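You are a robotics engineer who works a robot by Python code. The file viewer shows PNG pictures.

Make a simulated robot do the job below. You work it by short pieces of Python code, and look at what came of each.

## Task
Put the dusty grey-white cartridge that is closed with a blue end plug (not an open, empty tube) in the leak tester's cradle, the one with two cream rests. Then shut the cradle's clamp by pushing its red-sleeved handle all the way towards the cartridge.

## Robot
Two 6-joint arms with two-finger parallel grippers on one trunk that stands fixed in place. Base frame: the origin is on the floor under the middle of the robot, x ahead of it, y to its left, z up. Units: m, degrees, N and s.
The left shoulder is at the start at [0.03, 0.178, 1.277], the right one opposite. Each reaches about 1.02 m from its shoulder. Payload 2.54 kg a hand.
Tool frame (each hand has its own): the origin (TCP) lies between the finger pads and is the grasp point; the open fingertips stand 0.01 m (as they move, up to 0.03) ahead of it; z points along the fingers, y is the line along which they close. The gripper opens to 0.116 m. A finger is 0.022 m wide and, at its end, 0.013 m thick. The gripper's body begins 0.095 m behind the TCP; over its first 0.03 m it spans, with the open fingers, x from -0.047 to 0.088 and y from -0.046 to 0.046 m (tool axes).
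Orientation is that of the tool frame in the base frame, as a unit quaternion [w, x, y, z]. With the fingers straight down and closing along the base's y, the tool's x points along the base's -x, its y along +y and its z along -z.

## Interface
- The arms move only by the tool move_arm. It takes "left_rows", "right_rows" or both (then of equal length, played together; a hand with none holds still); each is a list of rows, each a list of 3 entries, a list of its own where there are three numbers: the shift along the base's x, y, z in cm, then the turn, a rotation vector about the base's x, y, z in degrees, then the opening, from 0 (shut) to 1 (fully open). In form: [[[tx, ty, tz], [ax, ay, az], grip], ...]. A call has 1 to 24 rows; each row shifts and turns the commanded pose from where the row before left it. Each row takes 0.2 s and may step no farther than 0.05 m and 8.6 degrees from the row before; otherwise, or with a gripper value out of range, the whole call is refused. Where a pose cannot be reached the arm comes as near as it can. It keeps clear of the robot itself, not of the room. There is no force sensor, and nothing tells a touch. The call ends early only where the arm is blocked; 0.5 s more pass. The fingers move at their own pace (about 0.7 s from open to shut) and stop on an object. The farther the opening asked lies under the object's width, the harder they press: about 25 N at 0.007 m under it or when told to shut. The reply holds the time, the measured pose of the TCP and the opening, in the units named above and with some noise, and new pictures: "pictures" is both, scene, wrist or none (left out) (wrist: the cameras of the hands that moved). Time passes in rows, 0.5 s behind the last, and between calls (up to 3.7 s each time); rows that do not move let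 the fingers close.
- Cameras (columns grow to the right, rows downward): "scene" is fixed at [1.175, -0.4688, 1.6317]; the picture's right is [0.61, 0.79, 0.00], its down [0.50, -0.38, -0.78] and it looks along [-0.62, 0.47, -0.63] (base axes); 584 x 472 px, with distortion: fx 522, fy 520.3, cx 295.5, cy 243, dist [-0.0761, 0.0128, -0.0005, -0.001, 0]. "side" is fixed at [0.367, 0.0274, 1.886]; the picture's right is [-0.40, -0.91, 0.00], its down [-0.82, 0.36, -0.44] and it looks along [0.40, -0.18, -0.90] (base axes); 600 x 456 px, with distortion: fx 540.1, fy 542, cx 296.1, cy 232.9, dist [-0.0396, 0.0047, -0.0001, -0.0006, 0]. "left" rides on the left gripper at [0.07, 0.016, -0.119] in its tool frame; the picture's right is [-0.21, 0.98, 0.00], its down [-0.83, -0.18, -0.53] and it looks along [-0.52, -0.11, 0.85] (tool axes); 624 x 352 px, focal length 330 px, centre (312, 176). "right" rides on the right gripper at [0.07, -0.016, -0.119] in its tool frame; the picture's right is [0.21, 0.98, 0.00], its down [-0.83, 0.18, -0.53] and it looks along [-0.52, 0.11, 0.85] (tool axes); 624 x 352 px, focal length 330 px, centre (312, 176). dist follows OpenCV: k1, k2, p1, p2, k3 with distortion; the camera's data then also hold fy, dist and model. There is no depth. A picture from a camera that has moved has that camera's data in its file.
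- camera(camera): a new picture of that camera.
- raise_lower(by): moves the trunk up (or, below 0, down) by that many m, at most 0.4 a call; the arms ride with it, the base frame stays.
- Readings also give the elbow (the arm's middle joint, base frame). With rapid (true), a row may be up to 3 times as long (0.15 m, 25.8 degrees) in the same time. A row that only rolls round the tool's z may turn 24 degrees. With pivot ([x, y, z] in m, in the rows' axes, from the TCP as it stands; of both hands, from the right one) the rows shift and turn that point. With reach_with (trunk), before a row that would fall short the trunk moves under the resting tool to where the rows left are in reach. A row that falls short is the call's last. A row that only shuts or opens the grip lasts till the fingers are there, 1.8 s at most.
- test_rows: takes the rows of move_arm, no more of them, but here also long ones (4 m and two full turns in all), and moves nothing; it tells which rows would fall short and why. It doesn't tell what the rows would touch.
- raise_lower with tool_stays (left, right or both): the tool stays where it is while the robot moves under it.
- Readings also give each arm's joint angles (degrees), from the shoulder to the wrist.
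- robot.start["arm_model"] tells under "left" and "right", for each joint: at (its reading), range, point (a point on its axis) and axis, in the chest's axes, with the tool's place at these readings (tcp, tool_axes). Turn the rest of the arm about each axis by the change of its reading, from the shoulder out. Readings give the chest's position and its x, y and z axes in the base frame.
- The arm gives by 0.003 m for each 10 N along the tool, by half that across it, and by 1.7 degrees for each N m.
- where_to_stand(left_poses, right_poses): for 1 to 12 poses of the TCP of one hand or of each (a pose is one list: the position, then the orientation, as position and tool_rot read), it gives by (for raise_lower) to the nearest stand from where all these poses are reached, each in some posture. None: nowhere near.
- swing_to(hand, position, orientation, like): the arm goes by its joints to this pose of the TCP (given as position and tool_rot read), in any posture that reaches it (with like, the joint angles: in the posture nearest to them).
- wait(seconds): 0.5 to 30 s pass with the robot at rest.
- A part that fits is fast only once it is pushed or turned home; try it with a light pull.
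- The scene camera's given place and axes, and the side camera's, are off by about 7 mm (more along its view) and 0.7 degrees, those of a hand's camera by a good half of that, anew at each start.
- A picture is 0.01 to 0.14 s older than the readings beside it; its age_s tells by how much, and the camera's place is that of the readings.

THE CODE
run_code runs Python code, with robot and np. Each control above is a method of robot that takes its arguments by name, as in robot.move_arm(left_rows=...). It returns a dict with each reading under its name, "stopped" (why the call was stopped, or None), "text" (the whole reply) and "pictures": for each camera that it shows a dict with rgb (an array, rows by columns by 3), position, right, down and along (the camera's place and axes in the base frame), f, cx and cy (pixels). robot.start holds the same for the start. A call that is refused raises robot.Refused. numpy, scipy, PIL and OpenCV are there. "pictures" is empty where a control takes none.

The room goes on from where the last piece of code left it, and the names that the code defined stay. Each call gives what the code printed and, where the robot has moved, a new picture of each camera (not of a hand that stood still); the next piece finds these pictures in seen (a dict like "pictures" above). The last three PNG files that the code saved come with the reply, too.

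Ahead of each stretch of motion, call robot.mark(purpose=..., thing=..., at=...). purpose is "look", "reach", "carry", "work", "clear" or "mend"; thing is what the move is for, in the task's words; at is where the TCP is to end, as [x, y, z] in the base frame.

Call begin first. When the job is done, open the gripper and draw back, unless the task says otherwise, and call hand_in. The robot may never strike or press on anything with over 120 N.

Request:
begin()

```text
The code runs in /workdir/runs/start0.
time_s: 0.0
left_position: [0.5688, 0.1806, 1.3115]
left_tool_rot: [0.0, 0.001, 1.0, 0.0]
left_opening: 0.1159
left_joint angles: [0.2, 18.4, 0.0, 99.3, 0.0, 89.9, -0.3]
left_elbow: [0.1396, 0.1825, 1.6148]
right_position: [0.4877, -0.3201, 1.236]
right_tool_rot: [0.0, 0.0, 1.0, 0.0]
right_opening: 0.1161
right_joint angles: [17.4, 13.2, 0.0, 115.0, 0.0, 89.9, -17.4]
right_elbow: [0.1058, -0.2024, 1.6206]
trunk travel left (down, up): [-0.325, 0.215]
chest position: [0.0042, -0.0012, 1.2762]
chest axes: [[1.0, -0.0002, -0.0027], [0.0002, 1.0, 0.0003], [0.0027, -0.0003, 1.0]]
at 0 s; pictures: scene, right, left, side
```

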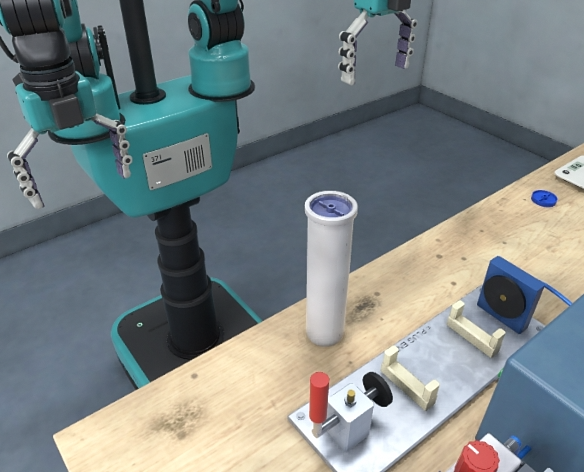

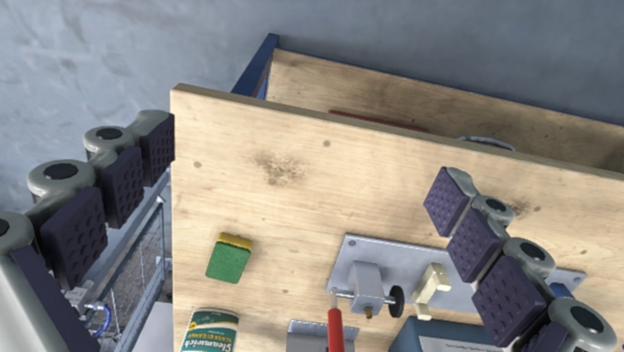

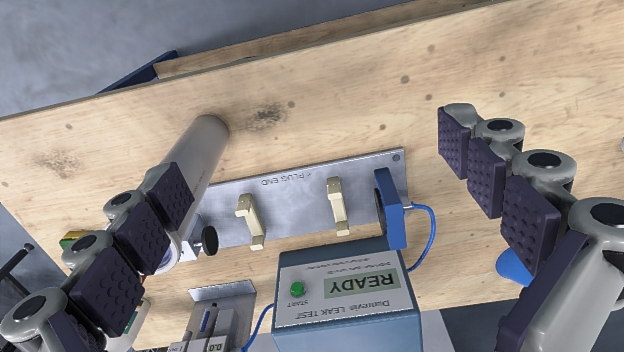

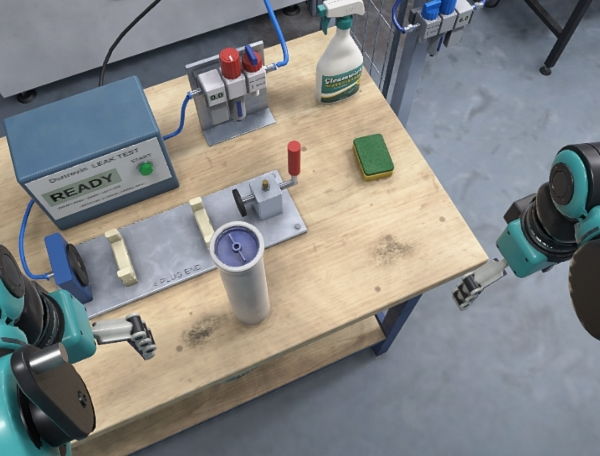

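```python
from PIL import Image
import cv2, json
S=robot.start
print(S.keys())
print(S['text'])
for k,p in S['pictures'].items():
    print(k,{a:b for a,b in p.items() if a!='rgb'}, p['rgb'].shape)
print(S['arm_model'])
def up(p,name,box=None,s=3):
    im=p['rgb'] if isinstance(p,dict) else p
    if box: im=im[box[1]:box[3],box[0]:box[2]]
    im=cv2.resize(im,None,fx=s,fy=s,interpolation=cv2.INTER_CUBIC)
    Image.fromarray(im).save(name)
up(S['pictures']['scene'],'a.png',(260,160,584,472),4)
up(S['pictures']['side'],'b.png',(0,120,340,340),4)
up(S['pictures']['left'],'c.png',(130,90,450,320),4)
```

```text
dict_keys(['stopped', 'text', 'time_s', 'left_position', 'left_tool_rot', 'left_opening', 'left_joint angles', 'left_elbow', 'right_position', 'right_tool_rot', 'right_opening', 'right_joint angles', 'right_elbow', 'trunk travel left (down, up)', 'chest position', 'chest axes', 'pictures', 'arm_model'])
time_s: 0.0
left_position: [0.5688, 0.1806, 1.3115]
left_tool_rot: [0.0, 0.001, 1.0, 0.0]
left_opening: 0.1159
left_joint angles: [0.2, 18.4, 0.0, 99.3, 0.0, 89.9, -0.3]
left_elbow: [0.1396, 0.1825, 1.6148]
right_position: [0.4877, -0.3201, 1.236]
right_tool_rot: [0.0, 0.0, 1.0, 0.0]
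right_opening: 0.1161
right_joint angles: [17.4, 13.2, 0.0, 115.0, 0.0, 89.9, -17.4]
right_elbow: [0.1058, -0.2024, 1.6206]
trunk travel left (down, up): [-0.325, 0.215]
chest position: [0.0042, -0.0012, 1.2762]
chest axes: [[1.0, -0.0002, -0.0027], [0.0002, 1.0, 0.0003], [0.0027, -0.0003, 1.0]]
scene {'position': array([ 1.175 , -0.4688,  1.6317]), 'right': array([0.6076, 0.7942, 0.    ]), 'down': array([ 0.4968, -0.38  , -0.7803]), 'along': array([-0.6197,  0.4741, -0.6255]), 'f': 522.0, 'cx': 295.5, 'cy': 243.0, 'fy': 520.3, 'dist': array([-0.0761,  0.0128, -0.0005, -0.001 ,  0.    ]), 'model': 'radial', 'age_s': 0.02} (472, 584, 3)
right {'position': array([ 0.4184, -0.3367,  1.354 ]), 'right': array([-2.133e-01,  9.770e-01,  3.000e-04]), 'down': array([0.8268, 0.1804, 0.5328]), 'along': array([ 0.5205,  0.1139, -0.8463]), 'f': 329.7, 'cx': 312.0, 'cy': 176.0, 'age_s': 0.042} (352, 624, 3)
left {'position': array([0.4979, 0.1962, 1.4297]), 'right': array([0.2149, 0.9766, 0.0016]), 'down': array([ 0.8261, -0.1826,  0.5331]), 'along': array([ 0.5209, -0.1132, -0.846 ]), 'f': 329.7, 'cx': 312.0, 'cy': 176.0, 'age_s': 0.028} (352, 624, 3)
side {'position': array([0.367 , 0.0274, 1.886 ]), 'right': array([-0.4046, -0.9145,  0.    ]), 'down': array([-0.8222,  0.3637, -0.4378]), 'along': array([ 0.4004, -0.1771, -0.8991]), 'f': 540.1, 'cx': 296.1, 'cy': 232.9, 'fy': 542.0, 'dist': array([-0.0396,  0.0047, -0.0001, -0.0006,  0.    ]), 'model': 'radial', 'age_s': 0.033} (456, 600, 3)
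{'left': {'at': [0.25, 18.43, 0.0, 99.3, -0.01, 89.89, -0.26], 'range': [[-129.0, 129.0], [-52.0, 84.0], [0.0, 0.0], [28.0, 167.0], [-164.0, 164.0], [-115.0, 115.0], [-172.0, 172.0]], 'point': [[0.0269, 0.1785, -0.1624], [0.0265, 0.1786, 0.0013], [0.0598, 0.1788, 0.1021], [0.1374, 0.1792, 0.3371], [0.4596, 0.1805, 0.2852], [0.5596, 0.181, 0.2855], [0.5599, 0.181, 0.2205]], 'axis': [[-0.0027, 0.0003, 1.0], [0.0, 0.0, 0.0], [0.0, 0.0, 0.0], [0.0, 0.0, 0.0], [-1.0, -0.0043, -0.0027], [-0.0043, 1.0, -0.0002], [-0.0047, 0.0002, 1.0]], 'slides': [False, False, False, False, False, False, False], 'tcp': [0.5608, 0.1809, 0.0405], 'tool_axes': [[-1.0, 0.0002, -0.0047], [0.0002, 1.0, -0.0002], [0.0047, -0.0002, -1.0]]}, 'right': {'at': [17.4, 13.22, 0.0, 115.05, 0.03, 89.89, -17.39], 'range': [[-129.0, 129.0], [-52.0, 84.0], [0.0, 0.0], [28.0, 167.0], [-164.0, 164.0], [-115.0, 115.0], [-172.0, 172.0]], 'point': [[0.0269, -0.1777, -0.1623], [0.0265, -0.1777, 0.0015], [0.0494, -0.1849, 0.1048], [0.1027, -0.2018, 0.3459], [0.3853, -0.2902, 0.2085], [0.4807, -0.3201, 0.2088], [0.481, -0.3201, 0.1438]], 'axis': [[0.0027, -0.0003, -1.0], [0.0, 0.0, 0.0], [0.0, 0.0, 0.0], [0.0, 0.0, 0.0], [0.9543, -0.299, 0.0027], [0.299, 0.9543, 0.0011], [0.0048, -0.0004, -1.0]], 'slides': [False, False, False, False, False, False, False], 'tcp': [0.4819, -0.3202, -0.0362], 'tool_axes': [[-1.0, 0.0001, -0.0048], [0.0001, 1.0, -0.0004], [0.0048, -0.0004, -1.0]]}}
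at 0 s; pictures: a.png, b.png, c.png
```

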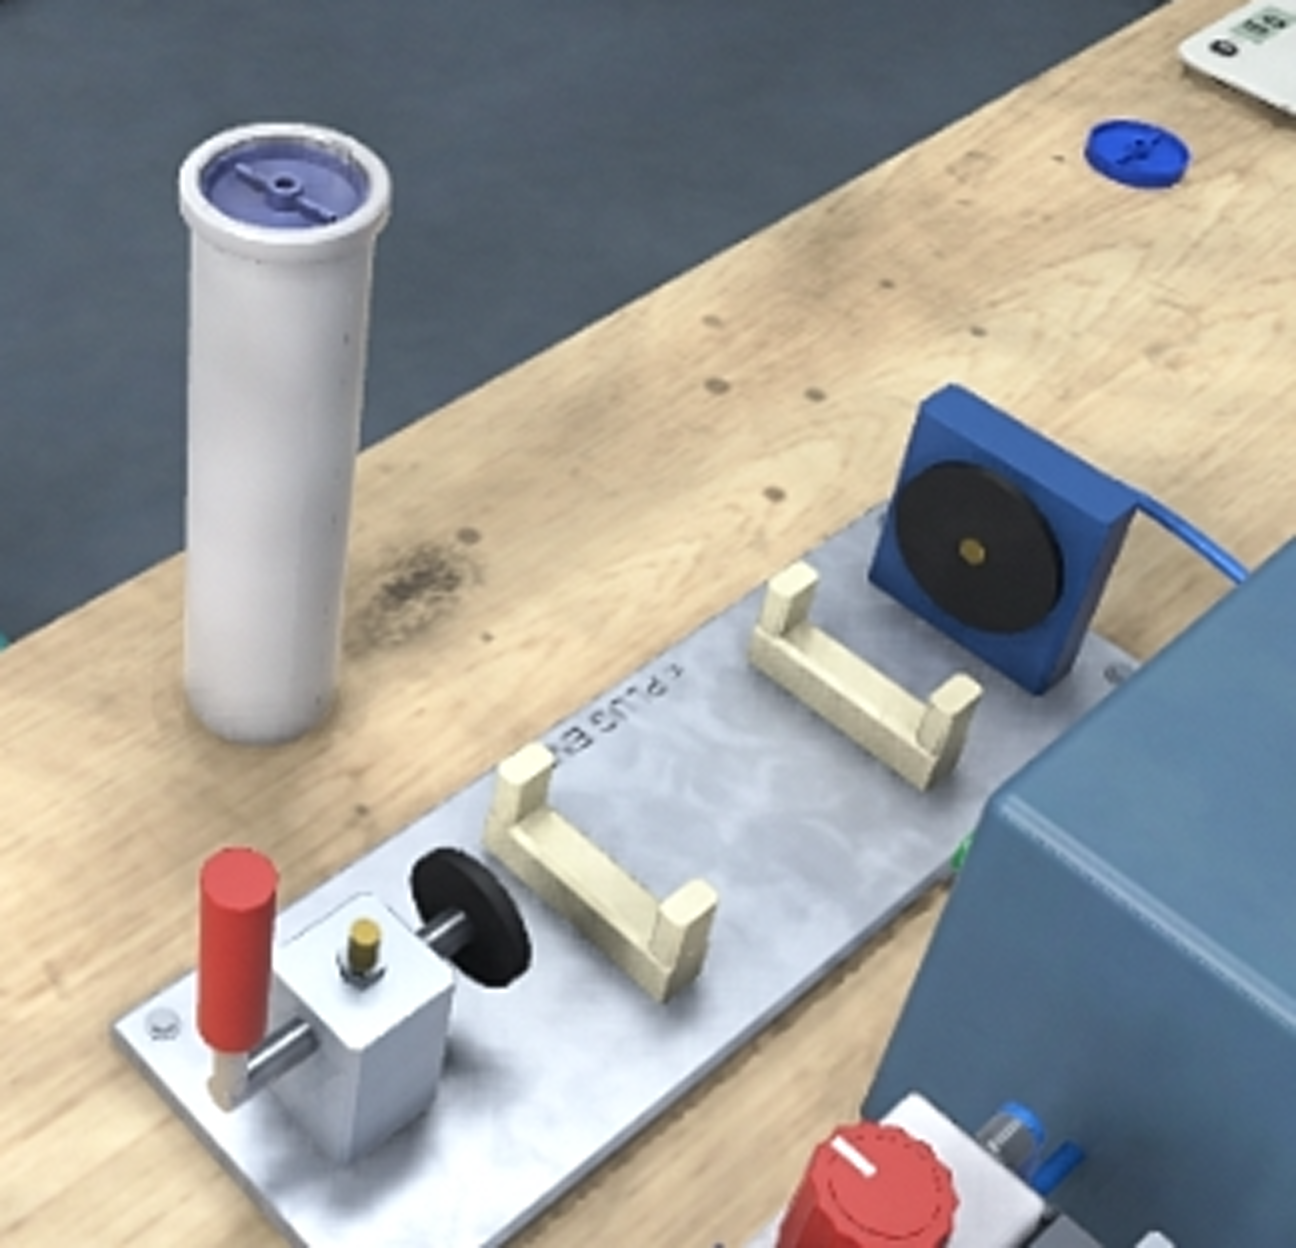

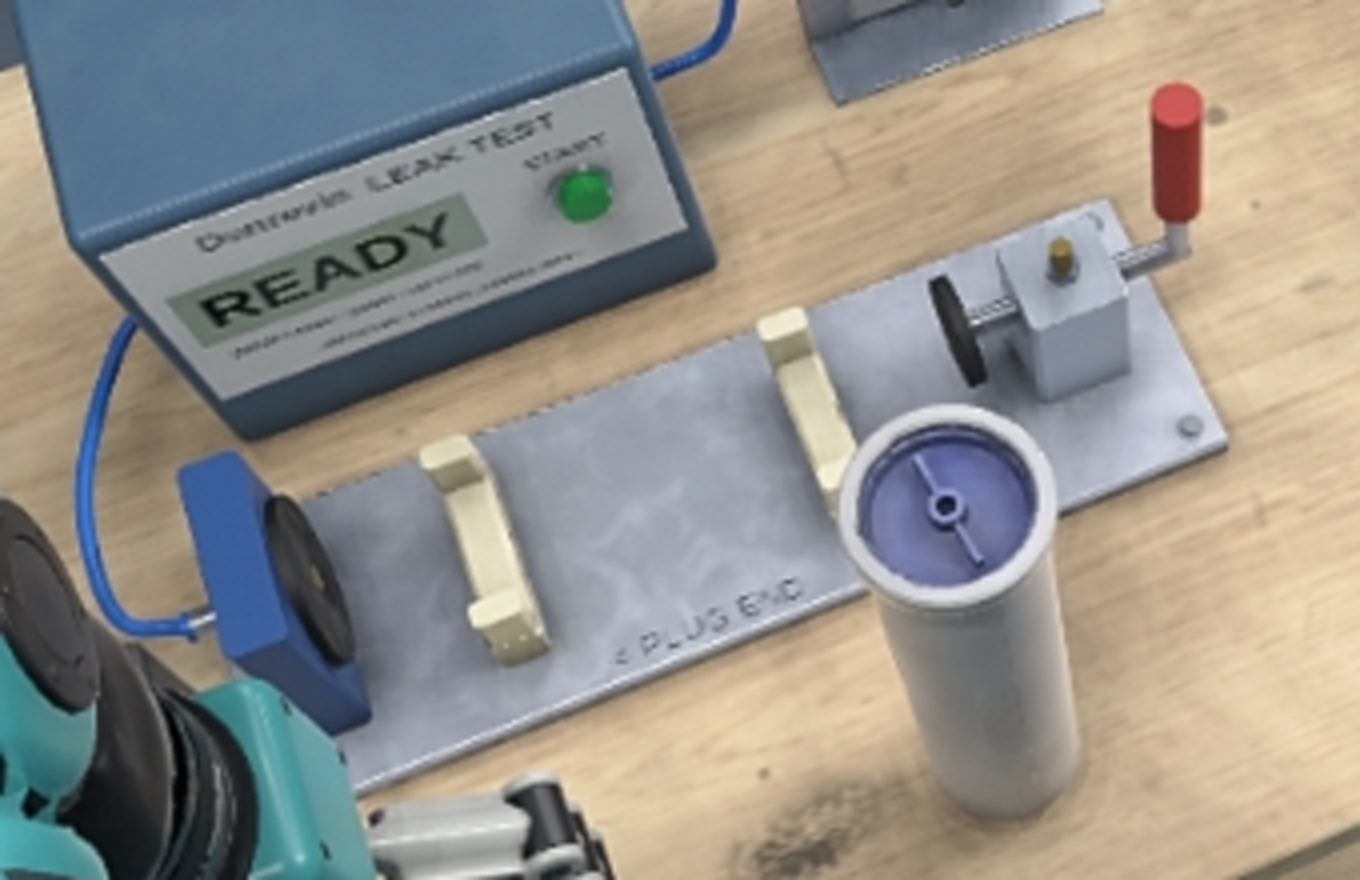

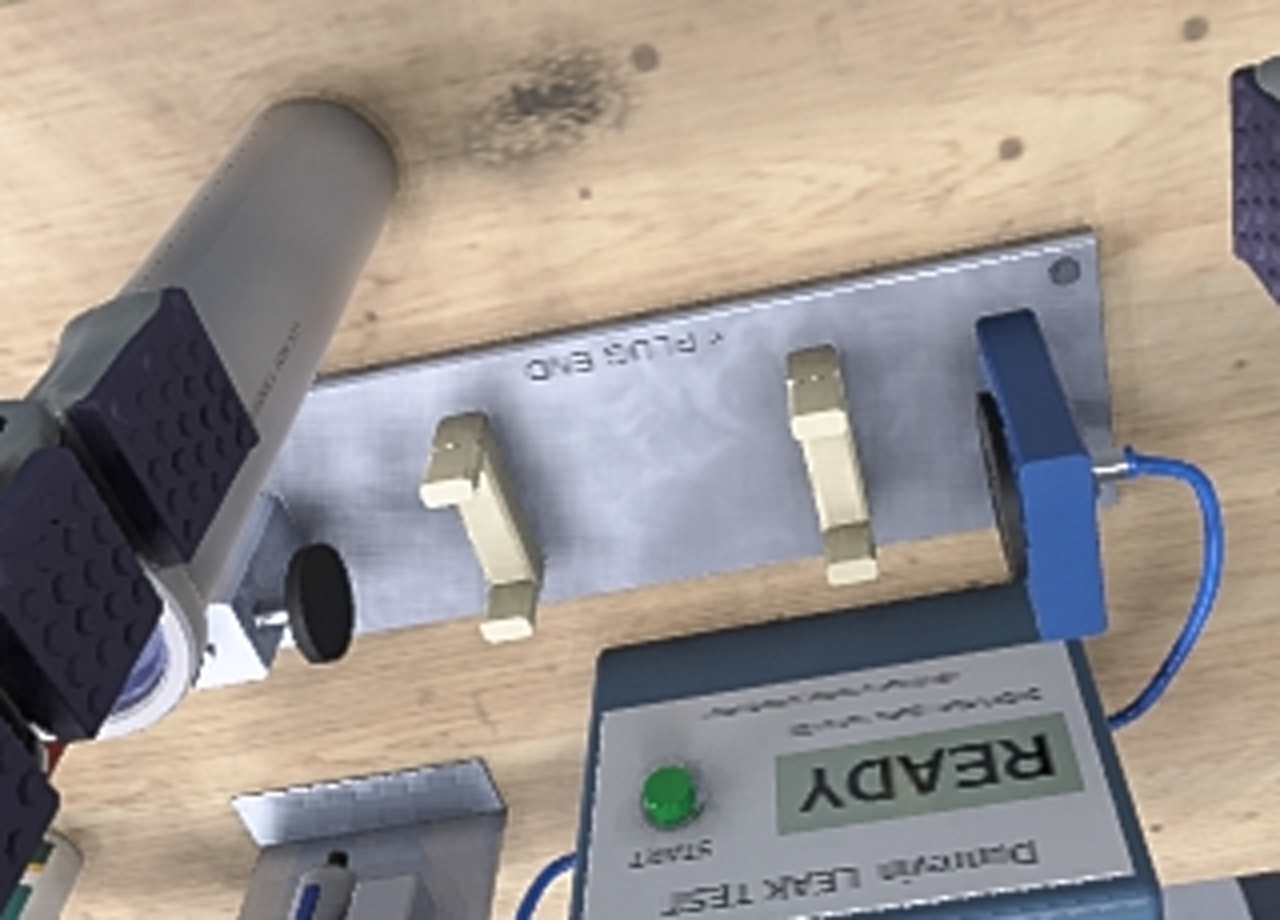

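```python
from scipy.spatial.transform import Rotation as Rot
from scipy.optimize import least_squares
np.set_printoptions(precision=4,suppress=True,linewidth=150)
P0=S['pictures']
def Kd(p):
    K=np.array([[p['f'],0,p['cx']],[0,p.get('fy',p['f']),p['cy']],[0,0,1.]])
    d=np.array(p.get('dist',np.zeros(5)),float)
    return K,d
def Rm(p): return np.array([p['right'],p['down'],p['along']],float)
def ray(p,uv):
    K,d=Kd(p)
    x=cv2.undistortPoints(np.array([[uv]],float),K,d)[0,0]
    v=Rm(p).T@np.array([x[0],x[1],1.]); return np.array(p['position'],float),v/np.linalg.norm(v)
def proj(p,X):
    K,d=Kd(p); X=np.atleast_2d(X).astype(float)
    Xc=(X-p['position'])@Rm(p).T
    return cv2.projectPoints(Xc,np.zeros(3),np.zeros(3),K,d)[0][:,0]
def tri(obs):
    A=np.zeros((3,3));b=np.zeros(3)
    for p,uv in obs:
        o,v=ray(p,uv);M=np.eye(3)-np.outer(v,v);A+=M;b+=M@o
    X=np.linalg.solve(A,b)
    return X,[np.round(proj(p,X)[0]-uv,1) for p,uv in obs]
def onz(p,uv,z):
    o,v=ray(p,uv);return o+v*(z-o[2])/v[2]
a=lambda x,y:(260+(x+.5)/4-.5,160+(y+.5)/4-.5)
b=lambda x,y:(0+(x+.5)/4-.5,120+(y+.5)/4-.5)
c=lambda x,y:(130+(x+.5)/4-.5,90+(y+.5)/4-.5)
sc,sd,lf,rt=P0['scene'],P0['side'],P0['left'],P0['right']
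F={
'plug':[(sc,a(285,184)),(sd,b(945,505))],
'handle top':[(sc,a(239,877)),(sd,b(1176,103))],
'brass':[(sc,a(365,928)),(sd,b(1061,245))],
'post R near':[(sc,a(525,762)),(lf,c(447,490))],
'post R far':[(sc,a(689,900)),(sd,b(781,323)),(lf,c(506,629))],
'post L near':[(sc,a(792,580)),(sd,b(495,608)),(lf,c(818,423))],
'post L far':[(sc,a(956,692)),(sd,b(445,452)),(lf,c(852,571))],
'seal c':[(sc,a(971,551)),(sd,b(316,577))],
'screw R near':[(sc,a(162,1024)),(sd,b(1190,426))],
'corner R near':[(sc,a(113,1024)),(sd,b(1227,437))],
'knot1':[(sc,a(468,536)),(lf,c(645,57))],
'knot2':[(sc,a(361,810)),(lf,c(370,316))],
'knot3':[(sc,a(487,637)),(lf,c(585,192)),(sd,b(764,772))],
'knot4':[(sc,a(774,494)),(lf,c(1010,149))],
'green':[(sd,b(584,197)),(lf,c(668,797))],
'blue tl near':[(sc,a(951,385)),(lf,c(1088,456))],
'blue tr far':[(sc,a(1108,527)),(lf,c(1040,640)),(sd,b(234,452))],
'blue tl far':[(sc,a(1140,495)),(lf,c(1105,632)),(sd,b(180,467))],
'blue tr near':[(sc,a(920,408)),(lf,c(1024,462)),(sd,b(287,640))],
}
for k,o in F.items(): print(k,*tri(o))
up(rt,'a.png',(260,180,620,352),4)
up(sc,'b.png',None,2);up(sd,'c.png',None,2)
```

```text
plug [ 0.6931 -0.0274  1.1835] [array([ 2.8, -0.5]), array([3. , 0.7])]
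handle top [ 0.8773 -0.1981  1.0921] [array([ 3.3, -0.4]), array([2.3, 0.5])]
brass [ 0.8769 -0.1378  1.0125] [array([ 2.7, -0.4]), array([1.9, 0.5])]
post R near [ 0.8318 -0.0076  0.9629] [array([ 0.9, -0. ]), array([-0.7, -0.4])]
post R far [ 0.92   -0.0051  0.9637] [array([ 1.9, -0.6]), array([2.1, 0.4]), array([0.7, 0.1])]
post L near [0.832  0.1645 0.9637] [array([ 1.5, -0.6]), array([2.5, 0.1]), array([ 1. , -0.1])]
post L far [0.919  0.1651 0.9644] [array([ 0.9, -0.4]), array([2. , 0.1]), array([1.1, 0.1])]
seal c [0.8755 0.2366 0.972 ] [array([ 1.8, -0.5]), array([1.7, 0.7])]
screw R near [ 0.8124 -0.1766  0.9096] [array([ 2.8, -0.3]), array([2.1, 0.4])]
corner R near [ 0.7999 -0.1915  0.9082] [array([ 2.7, -0.3]), array([2.1, 0.3])]
knot1 [0.6772 0.1198 0.8971] [array([0.9, 0. ]), array([-0.9, -0.6])]
knot2 [ 0.7726 -0.0383  0.8961] [array([1. , 0.1]), array([-0.8, -0.4])]
knot3 [0.7328 0.0805 0.8973] [array([ 1.8, -0.5]), array([ 0.5, -0.3]), array([2.2, 0.1])]
knot4 [0.7521 0.2655 0.8984] [array([ 0.3, -0.1]), array([-0.3, -0.2])]
green [0.9877 0.0617 1.0224] [array([1.2, 0.5]), array([1. , 0.8])]
blue tl near [0.8266 0.265  1.0226] [array([ 0.5, -0.2]), array([-0.6, -0.4])]
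blue tr far [0.9244 0.2426 1.0204] [array([ 0.6, -0.5]), array([ 2.2, -0. ]), array([ 2.8, -0.3])]
blue tl far [0.9237 0.2677 1.0235] [array([ 0.8, -0.2]), array([1.2, 0.6]), array([1.9, 0.6])]
blue tr near [0.8264 0.2434 1.0205] [array([ 0.9, -0.5]), array([ 1.1, -0.4]), array([ 2. , -0.3])]
at 0 s; pictures: a.png, b.png, c.png
```

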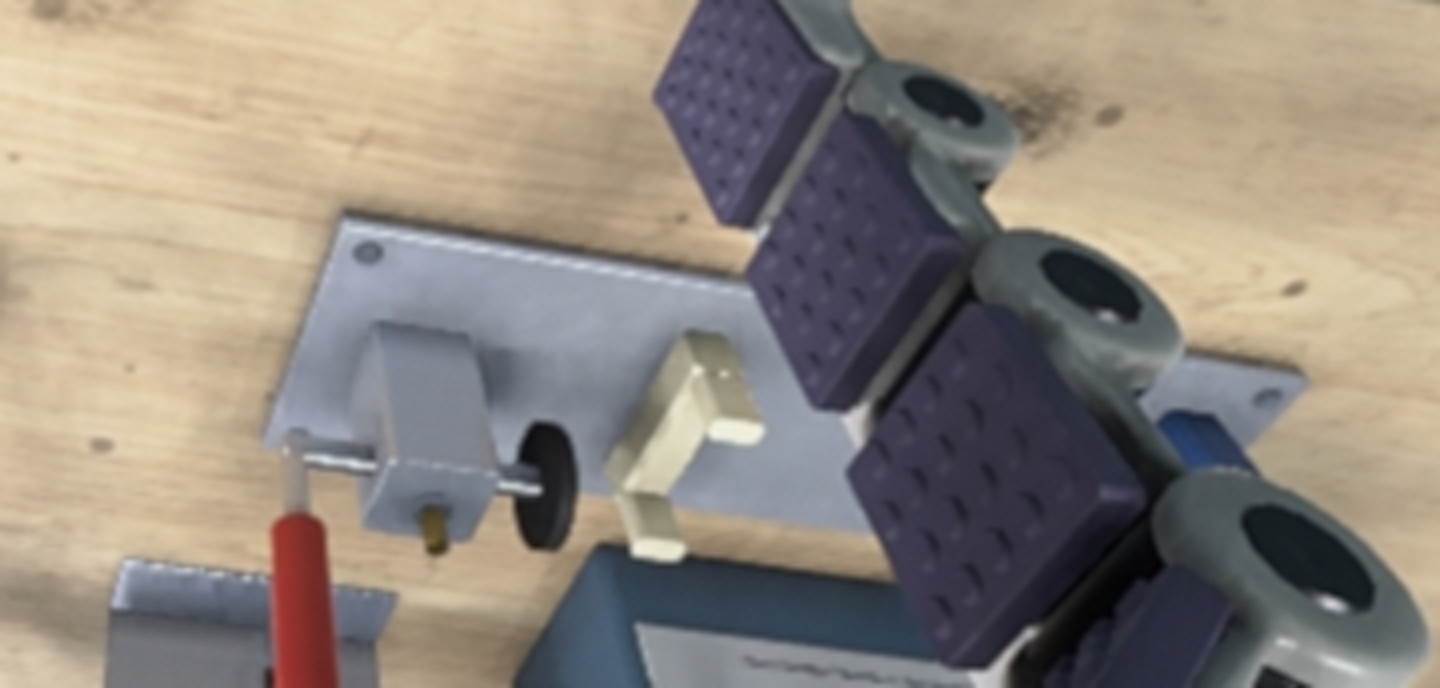

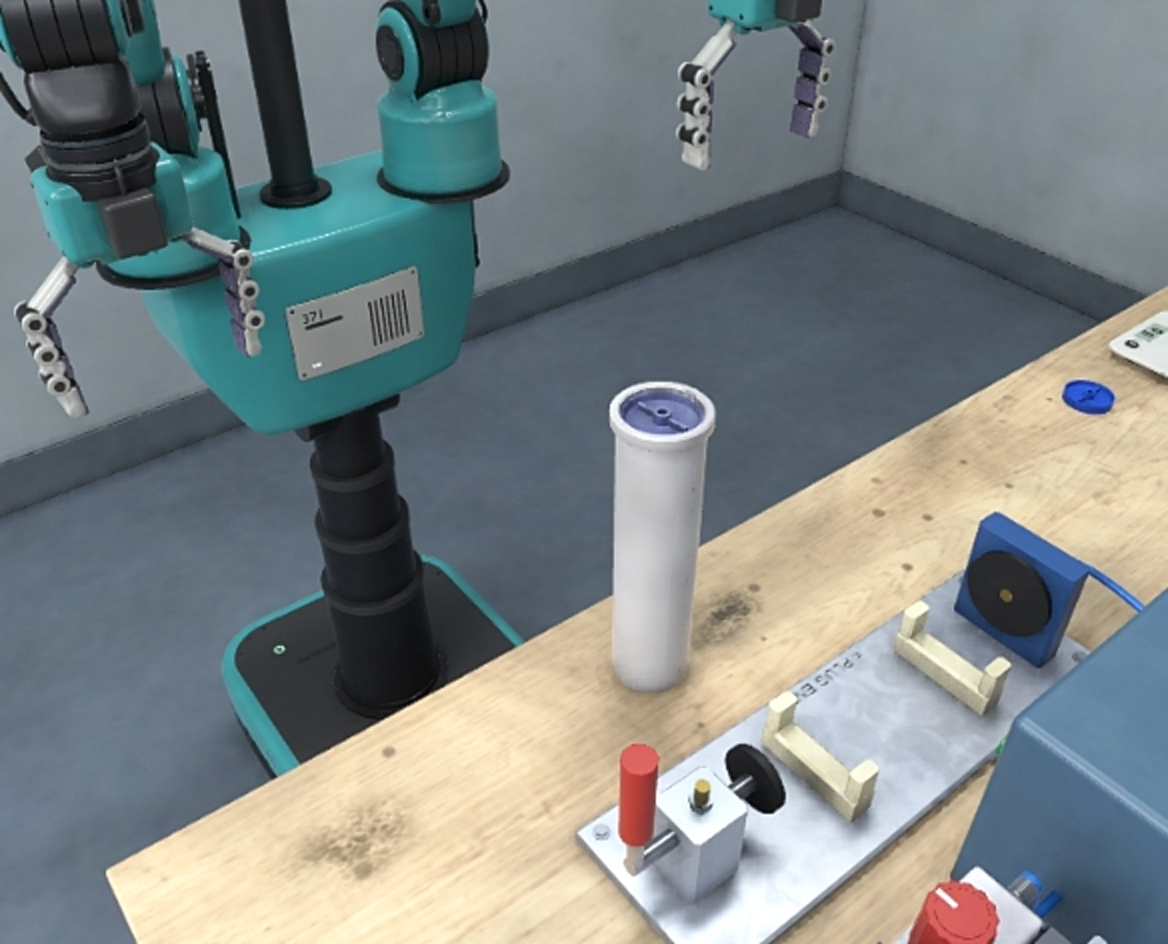

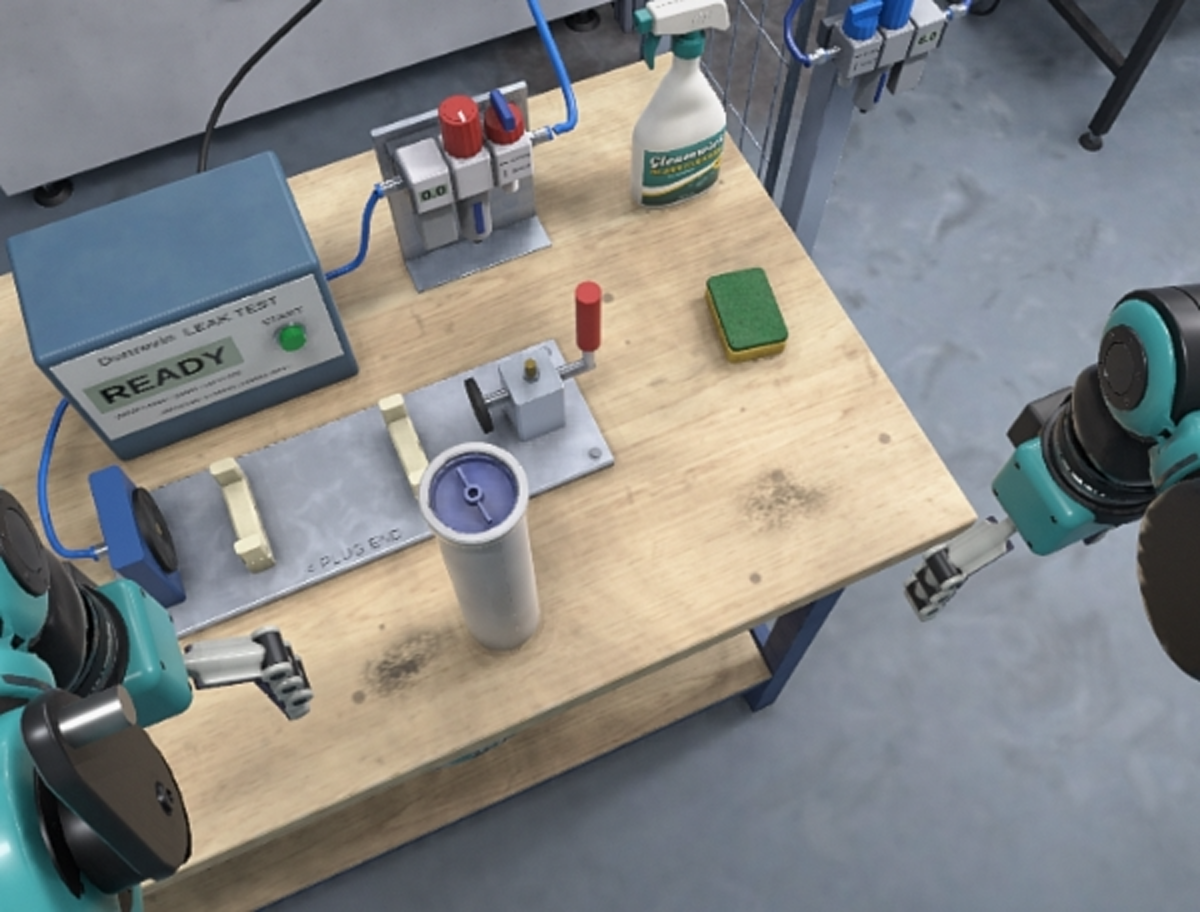

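```python
r=lambda x,y:(260+(x+.5)/4-.5,180+(y+.5)/4-.5)
s2=lambda x,y:((x+.5)/2-.5,(y+.5)/2-.5)
F['post R near'].append((rt,r(735,430)))
F['post R far'].append((rt,r(659,549)))
F['brass'].append((rt,r(436,547)))
F['screw R near'].append((rt,r(368,252)))
F['corner R near'].append((rt,r(343,219)))
F['knot1'].append((rt,r(1108,115))); F['knot1'].append((sd,s2(359,697)))
F['knot2'].append((rt,r(681,217)))
F['knot4'].append((rt,r(1294,289)))
F['screw L near']=[(rt,r(1268,399)),(lf,c(1064,270))]
F['knot5']=[(rt,r(100,444)),(sd,b(1216,116))]
F['knot6']=[(rt,r(129,369)),(sd,b(1256,204))]
F['knot7']=[(rt,(326.5,143.5)),(sd,s2(755,578)),(sc,s2(388,751))]
F['tcorner']=[(rt,(170.5,90)),(sd,s2(977,517)),(sc,s2(106,873))]
def adj(p,d):
    q=dict(p);R=Rot.from_rotvec(d[3:]).as_matrix()
    q['position']=np.array(p['position'])+d[:3]
    for k in('right','down','along'): q[k]=R@np.array(p[k])
    return q
def BA(F,cams,sig):
    names=list(F);X0=np.array([tri(F[k])[0] for k in names]);n=len(cams)
    idx={id(p):i for i,p in enumerate(cams)}
    def res(x):
        D=x[:6*n].reshape(n,6);X=x[6*n:].reshape(-1,3)
        cs=[adj(p,d) for p,d in zip(cams,D)]
        out=[(D/np.array(sig)).ravel()]
        for k,Xi in zip(names,X):
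            for p,uv in F[k]: out.append((proj(cs[idx[id(p)]],Xi)[0]-uv)/0.5)
        return np.concatenate(out)
    s=least_squares(res,np.r_[np.zeros(6*n),X0.ravel()],loss='soft_l1',f_scale=2)
    D=s.x[:6*n].reshape(n,6)
    return D,[adj(p,d) for p,d in zip(cams,D)],dict(zip(names,s.x[6*n:].reshape(-1,3))),s
sf=[.005]*3+[np.radians(.45)]*3; sh=[.0025]*3+[np.radians(.25)]*3
D,(SC,SD,LF,RT),X,s=BA(F,[sc,sd,lf,rt],[sf,sf,sh,sh])
print(np.c_[D[:,:3]*1000,np.degrees(D[:,3:])]);print(np.sqrt(np.mean(s.fun**2)))
for k in X: print(k,X[k])
up(sc,'a.png',(290,180,380,360),7)
up(sd,'b.png',(195,210,295,335),8)
up(lf,'c.png',(130,100,250,290),6)
```

```text
[[ 3.5429  3.3897 -5.2732 -0.0155  0.1771 -0.2101]
 [ 1.1233 -3.6091 -1.0464 -0.0475 -0.0519 -0.0905]
 [ 0.1912  0.2869  0.9906  0.0184 -0.1846  0.0275]
 [-1.3519 -0.2405  0.4564 -0.1411 -0.0723 -0.0379]]
0.4118370643664147
plug [ 0.6979 -0.0288  1.182 ]
handle top [ 0.8808 -0.1997  1.0924]
brass [ 0.8802 -0.1396  1.0124]
post R near [ 0.8364 -0.0072  0.9629]
post R far [ 0.9239 -0.007   0.9634]
post L near [0.8365 0.1633 0.9619]
post L far [0.9236 0.1636 0.9631]
seal c [0.8802 0.2337 0.9711]
screw R near [ 0.8154 -0.1778  0.9109]
corner R near [ 0.8023 -0.1925  0.908 ]
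knot1 [0.6811 0.1213 0.896 ]
knot2 [ 0.7766 -0.0372  0.8962]
knot3 [0.7367 0.0794 0.8961]
knot4 [0.7565 0.2675 0.8962]
green [0.9948 0.0585 1.0179]
blue tl near [0.832  0.2667 1.0203]
blue tr far [0.9295 0.2414 1.0185]
blue tl far [0.9287 0.2666 1.0215]
blue tr near [0.8314 0.2426 1.0181]
screw L near [0.8136 0.2828 0.9116]
knot5 [ 0.9917 -0.272   0.8953]
knot6 [ 0.9298 -0.2677  0.8973]
knot7 [ 0.6356 -0.2678  0.8976]
tcorner [ 0.6029 -0.5032  0.8935]
at 0 s; pictures: a.png, b.png, c.png
```

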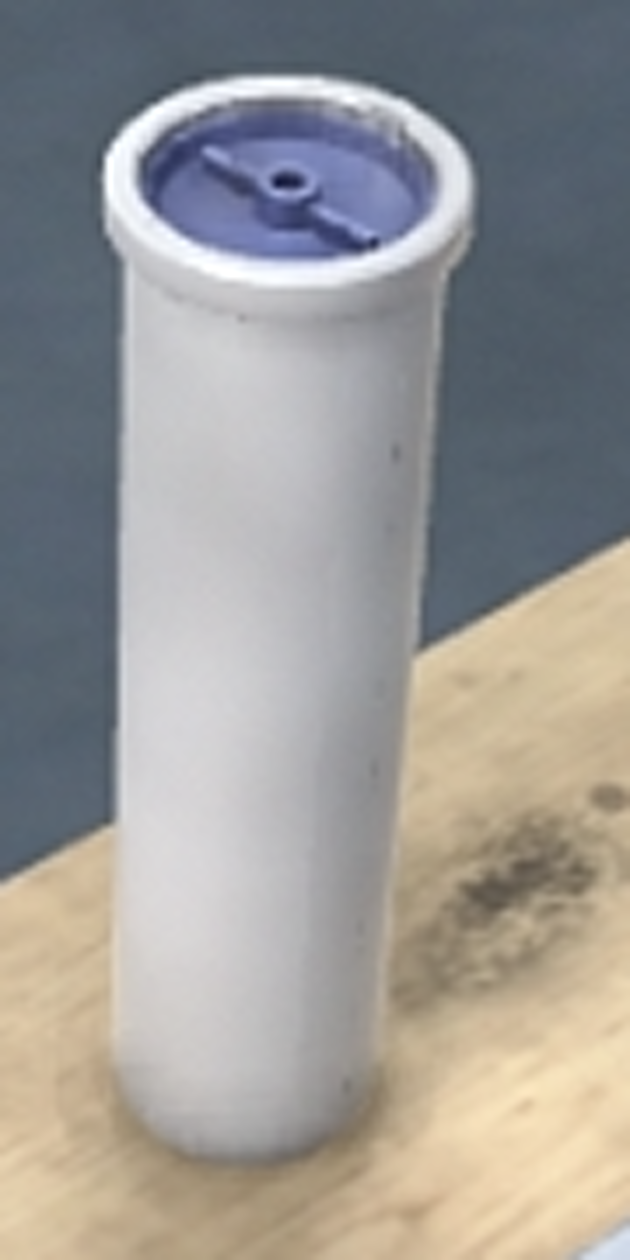

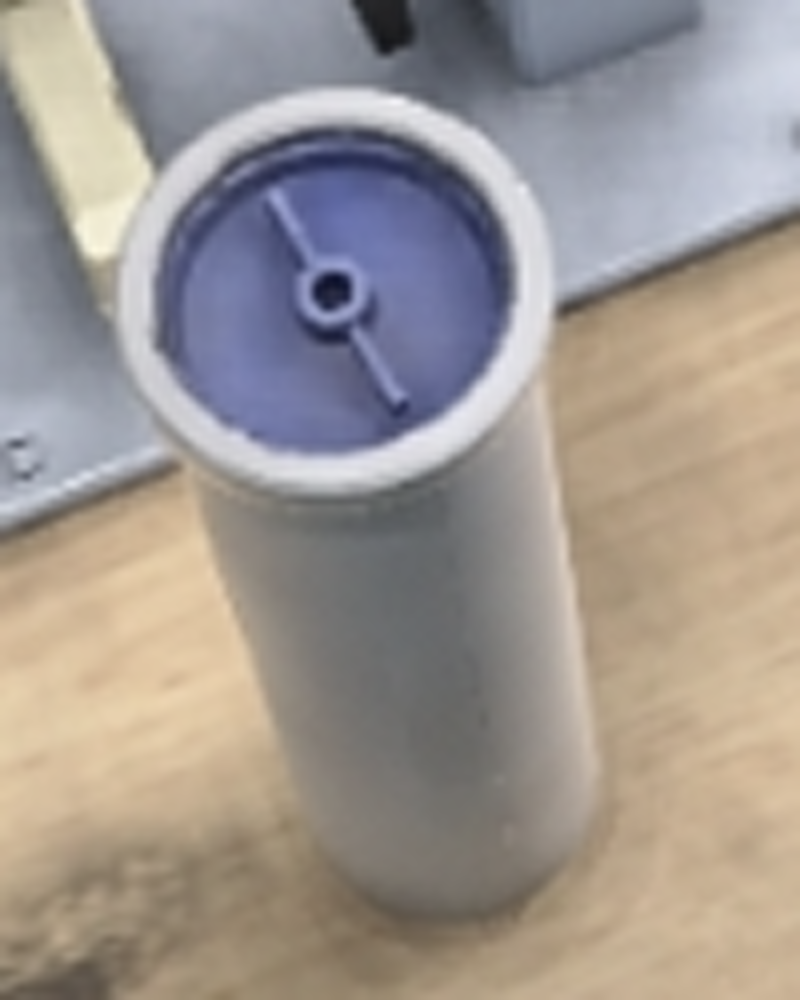

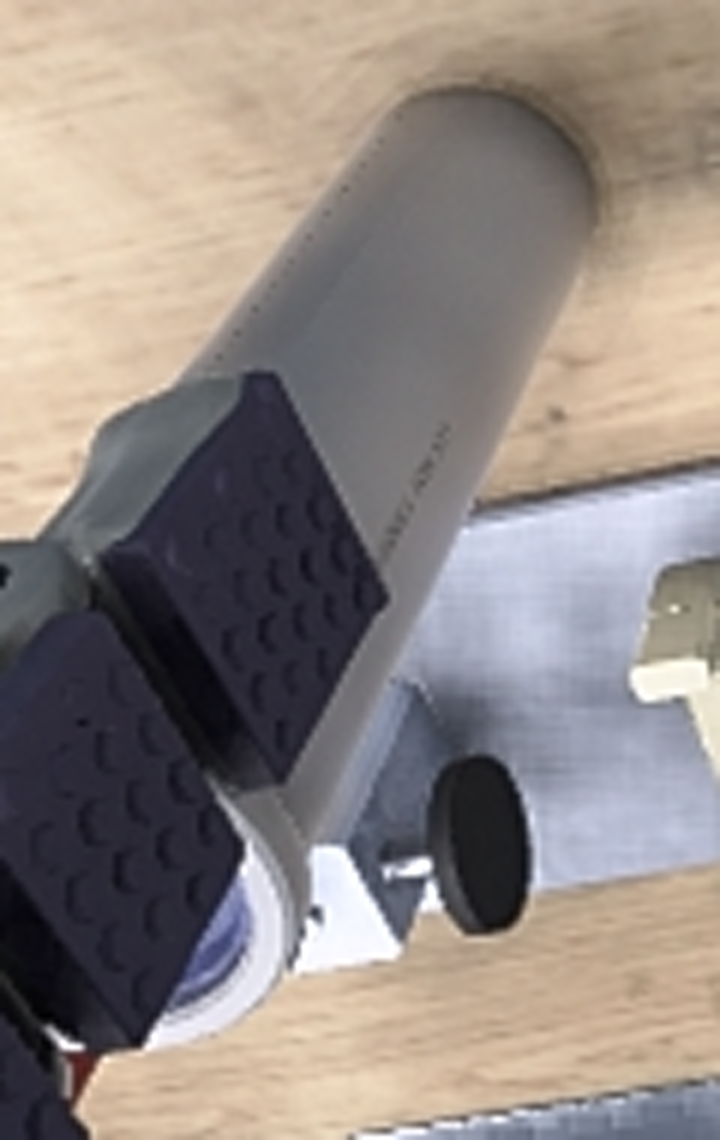

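```python
def circ(cn,ax,rr,n=48):
    ax=np.array(ax,float);ax/=np.linalg.norm(ax)
    u=np.cross(ax,[1,0,0.] if abs(ax[0])<.9 else [0,1,0.]);u/=np.linalg.norm(u);v=np.cross(ax,u)
    t=np.linspace(0,2*np.pi,n+1)
    return np.array(cn)+rr*(np.outer(np.cos(t),u)+np.outer(np.sin(t),v))
def boxl(lo,hi):
    x0,y0,z0=lo;x1,y1,z1=hi
    L=[np.array([[x0,y0,z],[x1,y0,z],[x1,y1,z],[x0,y1,z],[x0,y0,z]]) for z in(z0,z1)]
    L+=[np.array([[x,y,z0],[x,y,z1]]) for x in(x0,x1) for y in(y0,y1)]
    return L
def over(p,lines,name,box=None,s=4,col=(255,0,0)):
    im=p['rgb'];box=box or (0,0,im.shape[1],im.shape[0])
    im=cv2.resize(im[box[1]:box[3],box[0]:box[2]],None,fx=s,fy=s,interpolation=cv2.INTER_CUBIC).copy()
    for L in lines:
        uv=(proj(p,L)-box[:2]+.5)*s-.5
        cv2.polylines(im,[np.round(uv*16).astype(np.int32)],False,col,1,cv2.LINE_AA,4)
    if name: Image.fromarray(im).save(name)
    return im
cx,cy=0.698,-0.0288
M=[circ([cx,cy,0.896],[0,0,1],.035),circ([cx,cy,1.05],[0,0,1],.035),circ([cx,cy,1.186],[0,0,1],.04),circ([cx,cy,1.174],[0,0,1],.04)]
M+=[circ([.880,.2337,.971],[0,1,0],.043),circ([.880,-.078,.971],[0,1,0],.03),circ([.880,-.1997,1.0924],[0,0,1],.0115),circ([.880,-.1997,1.0],[0,0,1],.0115)]
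for y in(-.007,.1635):
    M+=boxl((.830,y-.01,.908),(.930,y+.01,.936))+boxl((.830,y-.01,.936),(.842,y+.01,.963))+boxl((.918,y-.01,.936),(.930,y+.01,.963))
over(SC,M,'a.png',(280,180,560,460),5)
over(SD,M,'b.png',(30,130,320,335),5)
over(LF,M,'c.png',(130,90,450,320),4)
```

```text
at 0 s; pictures: a.png, b.png, c.png
```

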